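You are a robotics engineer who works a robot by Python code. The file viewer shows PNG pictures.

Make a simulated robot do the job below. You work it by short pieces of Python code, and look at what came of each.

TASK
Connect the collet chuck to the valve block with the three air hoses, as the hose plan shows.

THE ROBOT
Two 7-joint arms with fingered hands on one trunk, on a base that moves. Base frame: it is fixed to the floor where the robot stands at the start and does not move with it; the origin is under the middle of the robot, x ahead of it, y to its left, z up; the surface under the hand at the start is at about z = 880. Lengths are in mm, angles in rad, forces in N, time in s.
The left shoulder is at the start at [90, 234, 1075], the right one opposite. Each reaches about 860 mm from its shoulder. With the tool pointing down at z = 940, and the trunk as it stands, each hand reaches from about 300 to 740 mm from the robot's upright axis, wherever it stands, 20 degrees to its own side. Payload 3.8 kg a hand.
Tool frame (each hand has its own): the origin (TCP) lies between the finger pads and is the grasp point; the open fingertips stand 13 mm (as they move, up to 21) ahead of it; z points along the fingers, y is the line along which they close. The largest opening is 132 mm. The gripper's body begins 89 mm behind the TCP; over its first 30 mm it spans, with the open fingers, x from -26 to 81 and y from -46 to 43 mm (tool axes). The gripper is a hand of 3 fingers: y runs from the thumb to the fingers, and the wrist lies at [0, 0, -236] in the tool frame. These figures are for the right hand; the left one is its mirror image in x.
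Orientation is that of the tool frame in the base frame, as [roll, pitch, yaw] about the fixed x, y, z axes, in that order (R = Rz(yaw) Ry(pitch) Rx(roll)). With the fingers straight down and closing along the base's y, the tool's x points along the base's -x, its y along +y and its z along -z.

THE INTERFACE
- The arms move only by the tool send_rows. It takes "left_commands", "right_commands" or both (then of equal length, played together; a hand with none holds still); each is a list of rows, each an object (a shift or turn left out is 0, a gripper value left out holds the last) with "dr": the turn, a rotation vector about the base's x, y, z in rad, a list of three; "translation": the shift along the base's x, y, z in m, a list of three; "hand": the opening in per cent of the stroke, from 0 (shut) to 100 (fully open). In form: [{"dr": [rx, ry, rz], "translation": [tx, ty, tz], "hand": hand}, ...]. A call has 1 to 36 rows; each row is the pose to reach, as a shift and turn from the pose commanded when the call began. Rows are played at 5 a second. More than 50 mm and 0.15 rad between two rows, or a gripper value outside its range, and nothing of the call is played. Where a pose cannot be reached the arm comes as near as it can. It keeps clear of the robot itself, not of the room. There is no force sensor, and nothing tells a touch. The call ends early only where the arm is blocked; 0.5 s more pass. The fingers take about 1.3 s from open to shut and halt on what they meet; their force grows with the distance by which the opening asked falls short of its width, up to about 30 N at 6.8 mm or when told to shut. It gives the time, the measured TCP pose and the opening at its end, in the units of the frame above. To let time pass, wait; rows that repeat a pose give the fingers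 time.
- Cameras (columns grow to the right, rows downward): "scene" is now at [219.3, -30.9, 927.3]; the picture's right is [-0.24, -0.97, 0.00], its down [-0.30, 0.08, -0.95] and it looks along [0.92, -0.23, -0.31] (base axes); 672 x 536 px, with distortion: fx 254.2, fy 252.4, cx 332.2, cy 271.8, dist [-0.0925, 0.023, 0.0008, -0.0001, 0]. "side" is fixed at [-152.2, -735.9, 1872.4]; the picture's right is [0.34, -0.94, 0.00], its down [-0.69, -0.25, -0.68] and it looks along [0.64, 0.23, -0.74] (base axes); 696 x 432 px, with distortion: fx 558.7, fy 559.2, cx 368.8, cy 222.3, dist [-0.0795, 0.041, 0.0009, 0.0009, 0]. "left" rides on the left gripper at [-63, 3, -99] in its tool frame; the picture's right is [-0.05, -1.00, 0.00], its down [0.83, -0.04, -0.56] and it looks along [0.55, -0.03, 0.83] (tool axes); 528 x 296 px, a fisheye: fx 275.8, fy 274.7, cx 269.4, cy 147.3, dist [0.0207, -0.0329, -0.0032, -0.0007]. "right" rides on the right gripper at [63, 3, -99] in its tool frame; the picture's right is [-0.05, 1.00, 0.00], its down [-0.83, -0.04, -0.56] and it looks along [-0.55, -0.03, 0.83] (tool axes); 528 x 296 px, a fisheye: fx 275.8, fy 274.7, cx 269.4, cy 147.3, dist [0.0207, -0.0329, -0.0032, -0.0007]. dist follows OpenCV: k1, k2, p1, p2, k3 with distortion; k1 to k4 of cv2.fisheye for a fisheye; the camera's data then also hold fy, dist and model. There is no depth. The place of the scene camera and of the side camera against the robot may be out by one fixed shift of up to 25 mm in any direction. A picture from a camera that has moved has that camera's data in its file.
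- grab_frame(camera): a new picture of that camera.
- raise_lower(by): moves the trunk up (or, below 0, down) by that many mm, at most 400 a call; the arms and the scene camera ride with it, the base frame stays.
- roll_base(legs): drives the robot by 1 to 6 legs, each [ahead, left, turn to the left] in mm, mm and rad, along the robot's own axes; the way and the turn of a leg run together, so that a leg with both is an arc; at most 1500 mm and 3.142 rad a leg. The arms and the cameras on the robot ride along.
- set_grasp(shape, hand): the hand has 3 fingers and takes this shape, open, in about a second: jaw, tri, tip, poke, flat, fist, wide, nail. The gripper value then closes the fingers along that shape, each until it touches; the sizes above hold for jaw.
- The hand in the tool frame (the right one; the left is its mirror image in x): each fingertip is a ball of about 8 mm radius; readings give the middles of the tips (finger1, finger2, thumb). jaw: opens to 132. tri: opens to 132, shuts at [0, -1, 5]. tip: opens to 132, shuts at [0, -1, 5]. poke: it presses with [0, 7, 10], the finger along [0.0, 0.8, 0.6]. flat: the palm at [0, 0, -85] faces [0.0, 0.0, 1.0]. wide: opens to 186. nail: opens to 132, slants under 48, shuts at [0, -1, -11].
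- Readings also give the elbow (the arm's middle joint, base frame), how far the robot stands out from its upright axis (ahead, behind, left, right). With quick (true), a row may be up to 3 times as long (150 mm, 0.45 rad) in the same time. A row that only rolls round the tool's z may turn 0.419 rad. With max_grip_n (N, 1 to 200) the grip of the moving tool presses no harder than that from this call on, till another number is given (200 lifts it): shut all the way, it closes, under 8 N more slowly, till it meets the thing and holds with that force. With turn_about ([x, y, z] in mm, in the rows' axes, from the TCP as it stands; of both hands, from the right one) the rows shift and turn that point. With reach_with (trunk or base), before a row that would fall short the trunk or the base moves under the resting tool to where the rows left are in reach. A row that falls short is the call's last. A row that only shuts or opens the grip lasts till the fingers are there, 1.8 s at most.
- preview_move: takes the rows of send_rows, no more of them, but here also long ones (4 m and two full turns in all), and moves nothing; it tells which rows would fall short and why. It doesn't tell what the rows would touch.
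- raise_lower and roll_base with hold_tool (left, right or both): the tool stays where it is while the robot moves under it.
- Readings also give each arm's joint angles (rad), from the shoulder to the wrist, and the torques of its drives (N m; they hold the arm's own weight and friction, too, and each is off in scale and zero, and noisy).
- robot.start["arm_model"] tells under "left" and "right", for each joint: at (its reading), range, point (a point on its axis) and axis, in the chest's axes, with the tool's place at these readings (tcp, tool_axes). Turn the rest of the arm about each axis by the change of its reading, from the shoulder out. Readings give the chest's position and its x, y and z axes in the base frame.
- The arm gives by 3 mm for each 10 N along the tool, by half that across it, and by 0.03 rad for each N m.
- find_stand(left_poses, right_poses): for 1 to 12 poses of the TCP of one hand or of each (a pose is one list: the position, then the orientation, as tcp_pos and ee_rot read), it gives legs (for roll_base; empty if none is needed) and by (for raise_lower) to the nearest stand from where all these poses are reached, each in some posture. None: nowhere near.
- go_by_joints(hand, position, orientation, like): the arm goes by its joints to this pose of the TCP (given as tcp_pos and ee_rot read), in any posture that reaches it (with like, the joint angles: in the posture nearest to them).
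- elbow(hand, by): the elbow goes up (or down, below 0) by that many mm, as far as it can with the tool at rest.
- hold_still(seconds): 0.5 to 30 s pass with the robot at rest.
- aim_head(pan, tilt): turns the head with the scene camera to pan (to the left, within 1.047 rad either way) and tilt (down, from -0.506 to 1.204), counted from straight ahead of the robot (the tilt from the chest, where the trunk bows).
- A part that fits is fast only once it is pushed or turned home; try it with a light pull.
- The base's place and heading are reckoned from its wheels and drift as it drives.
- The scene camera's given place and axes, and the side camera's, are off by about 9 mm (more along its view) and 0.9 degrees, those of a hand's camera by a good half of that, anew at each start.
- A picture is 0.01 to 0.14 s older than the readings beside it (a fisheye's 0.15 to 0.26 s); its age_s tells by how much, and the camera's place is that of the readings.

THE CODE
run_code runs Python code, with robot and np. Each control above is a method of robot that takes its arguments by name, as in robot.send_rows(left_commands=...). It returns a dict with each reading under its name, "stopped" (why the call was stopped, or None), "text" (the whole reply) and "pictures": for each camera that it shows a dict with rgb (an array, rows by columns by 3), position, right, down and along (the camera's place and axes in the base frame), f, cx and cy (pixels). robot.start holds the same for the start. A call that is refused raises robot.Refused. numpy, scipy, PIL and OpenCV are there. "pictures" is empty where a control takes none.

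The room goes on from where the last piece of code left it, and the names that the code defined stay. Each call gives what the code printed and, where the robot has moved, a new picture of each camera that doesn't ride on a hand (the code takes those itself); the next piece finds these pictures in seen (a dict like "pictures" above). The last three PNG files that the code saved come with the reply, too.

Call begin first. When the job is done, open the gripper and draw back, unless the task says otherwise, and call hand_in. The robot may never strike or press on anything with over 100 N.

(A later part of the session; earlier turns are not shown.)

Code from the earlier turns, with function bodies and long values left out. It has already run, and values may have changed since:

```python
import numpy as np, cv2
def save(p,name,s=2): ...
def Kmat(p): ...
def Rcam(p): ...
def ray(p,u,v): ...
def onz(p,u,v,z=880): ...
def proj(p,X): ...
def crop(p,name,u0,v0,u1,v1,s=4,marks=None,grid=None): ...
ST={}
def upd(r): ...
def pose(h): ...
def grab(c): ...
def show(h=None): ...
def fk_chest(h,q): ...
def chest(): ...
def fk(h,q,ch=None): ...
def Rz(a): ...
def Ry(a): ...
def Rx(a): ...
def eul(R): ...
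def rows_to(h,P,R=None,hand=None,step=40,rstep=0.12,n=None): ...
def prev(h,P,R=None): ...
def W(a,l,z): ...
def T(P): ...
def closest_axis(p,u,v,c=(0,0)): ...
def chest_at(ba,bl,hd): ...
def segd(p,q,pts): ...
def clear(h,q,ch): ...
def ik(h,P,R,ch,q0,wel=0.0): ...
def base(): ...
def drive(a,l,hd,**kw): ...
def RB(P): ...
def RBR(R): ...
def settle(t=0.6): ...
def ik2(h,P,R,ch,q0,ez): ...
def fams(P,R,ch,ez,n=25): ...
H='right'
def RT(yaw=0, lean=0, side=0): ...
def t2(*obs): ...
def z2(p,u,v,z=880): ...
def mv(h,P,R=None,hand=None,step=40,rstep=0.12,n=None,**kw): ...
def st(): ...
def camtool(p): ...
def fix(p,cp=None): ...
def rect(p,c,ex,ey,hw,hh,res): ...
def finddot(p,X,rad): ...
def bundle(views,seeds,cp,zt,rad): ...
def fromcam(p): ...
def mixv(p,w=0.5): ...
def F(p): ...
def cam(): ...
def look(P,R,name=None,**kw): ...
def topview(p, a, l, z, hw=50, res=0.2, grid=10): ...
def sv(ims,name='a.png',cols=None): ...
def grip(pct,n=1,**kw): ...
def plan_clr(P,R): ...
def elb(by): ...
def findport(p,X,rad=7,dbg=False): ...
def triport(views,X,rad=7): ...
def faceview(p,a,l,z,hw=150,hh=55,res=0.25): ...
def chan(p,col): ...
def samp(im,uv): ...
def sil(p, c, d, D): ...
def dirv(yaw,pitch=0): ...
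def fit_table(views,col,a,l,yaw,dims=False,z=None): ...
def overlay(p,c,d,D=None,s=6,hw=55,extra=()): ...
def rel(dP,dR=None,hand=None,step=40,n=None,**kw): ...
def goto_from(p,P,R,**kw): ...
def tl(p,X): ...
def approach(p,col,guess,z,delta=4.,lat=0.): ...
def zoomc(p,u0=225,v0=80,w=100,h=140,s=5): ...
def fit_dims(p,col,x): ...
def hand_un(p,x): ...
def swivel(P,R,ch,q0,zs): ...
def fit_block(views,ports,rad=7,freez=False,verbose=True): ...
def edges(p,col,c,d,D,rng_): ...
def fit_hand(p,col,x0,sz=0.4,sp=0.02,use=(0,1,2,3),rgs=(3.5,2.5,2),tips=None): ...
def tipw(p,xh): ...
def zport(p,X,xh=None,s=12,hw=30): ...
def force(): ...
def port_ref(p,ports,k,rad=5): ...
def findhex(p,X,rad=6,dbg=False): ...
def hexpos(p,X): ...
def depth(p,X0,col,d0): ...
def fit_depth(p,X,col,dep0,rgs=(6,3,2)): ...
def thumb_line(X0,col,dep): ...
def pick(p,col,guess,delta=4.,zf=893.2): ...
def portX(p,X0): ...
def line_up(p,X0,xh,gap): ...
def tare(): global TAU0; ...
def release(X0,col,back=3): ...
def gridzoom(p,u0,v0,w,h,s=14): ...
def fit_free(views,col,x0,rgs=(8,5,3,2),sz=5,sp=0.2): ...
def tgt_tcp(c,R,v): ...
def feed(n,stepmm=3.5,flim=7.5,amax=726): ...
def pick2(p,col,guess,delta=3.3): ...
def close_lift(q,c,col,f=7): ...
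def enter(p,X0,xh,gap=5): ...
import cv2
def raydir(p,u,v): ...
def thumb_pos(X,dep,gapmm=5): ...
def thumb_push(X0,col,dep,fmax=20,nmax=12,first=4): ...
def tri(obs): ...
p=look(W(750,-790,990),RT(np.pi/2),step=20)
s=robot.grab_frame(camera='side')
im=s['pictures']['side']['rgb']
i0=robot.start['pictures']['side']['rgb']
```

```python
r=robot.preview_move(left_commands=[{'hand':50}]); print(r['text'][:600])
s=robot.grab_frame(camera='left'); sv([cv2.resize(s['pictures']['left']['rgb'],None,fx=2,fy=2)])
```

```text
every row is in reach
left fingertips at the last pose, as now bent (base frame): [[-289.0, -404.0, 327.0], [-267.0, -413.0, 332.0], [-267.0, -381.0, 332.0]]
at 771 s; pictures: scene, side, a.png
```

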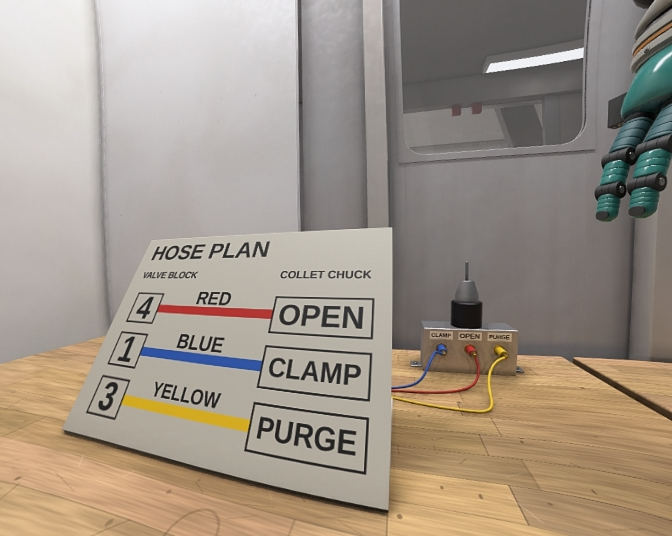

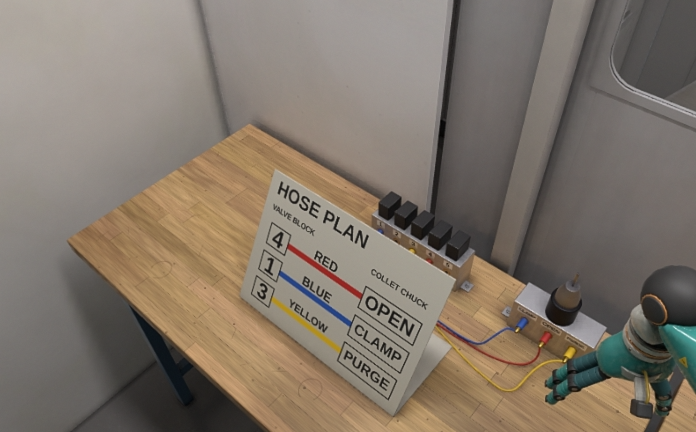

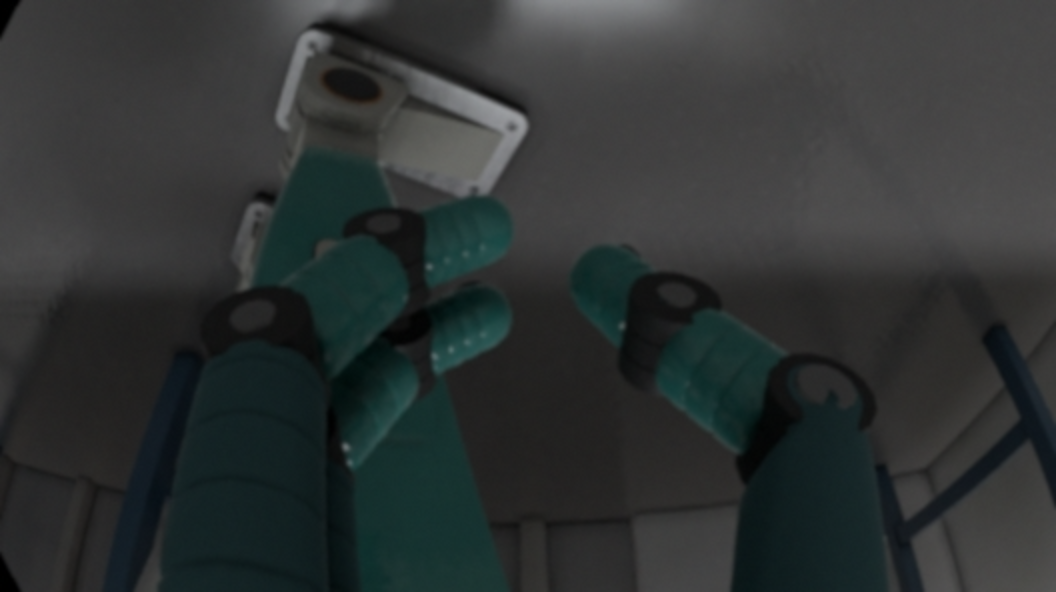

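```python
r=upd(robot.send_rows(left_commands=[{'hand':50}])); print(r['stopped'],ST['left_finger_gap'],ST['right_finger_gap'])
```

```text
None 65.2 132.0
at 772 s; pictures: scene, side
```

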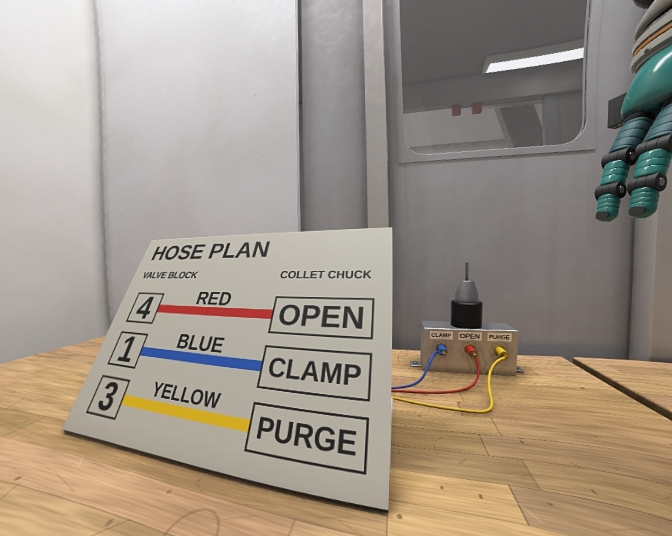

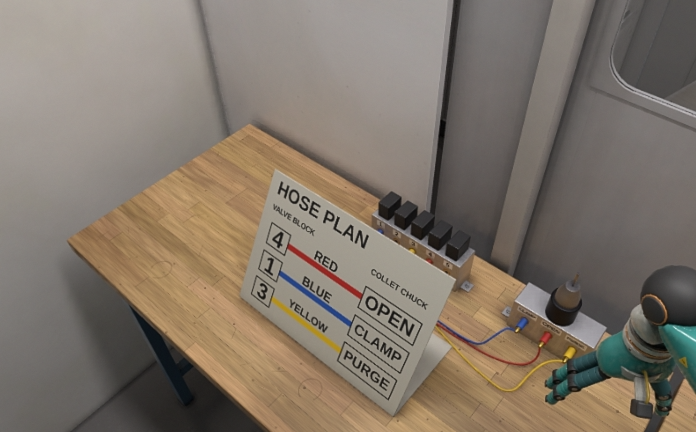

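Request:
hand_in()

```text
Handed in.
```

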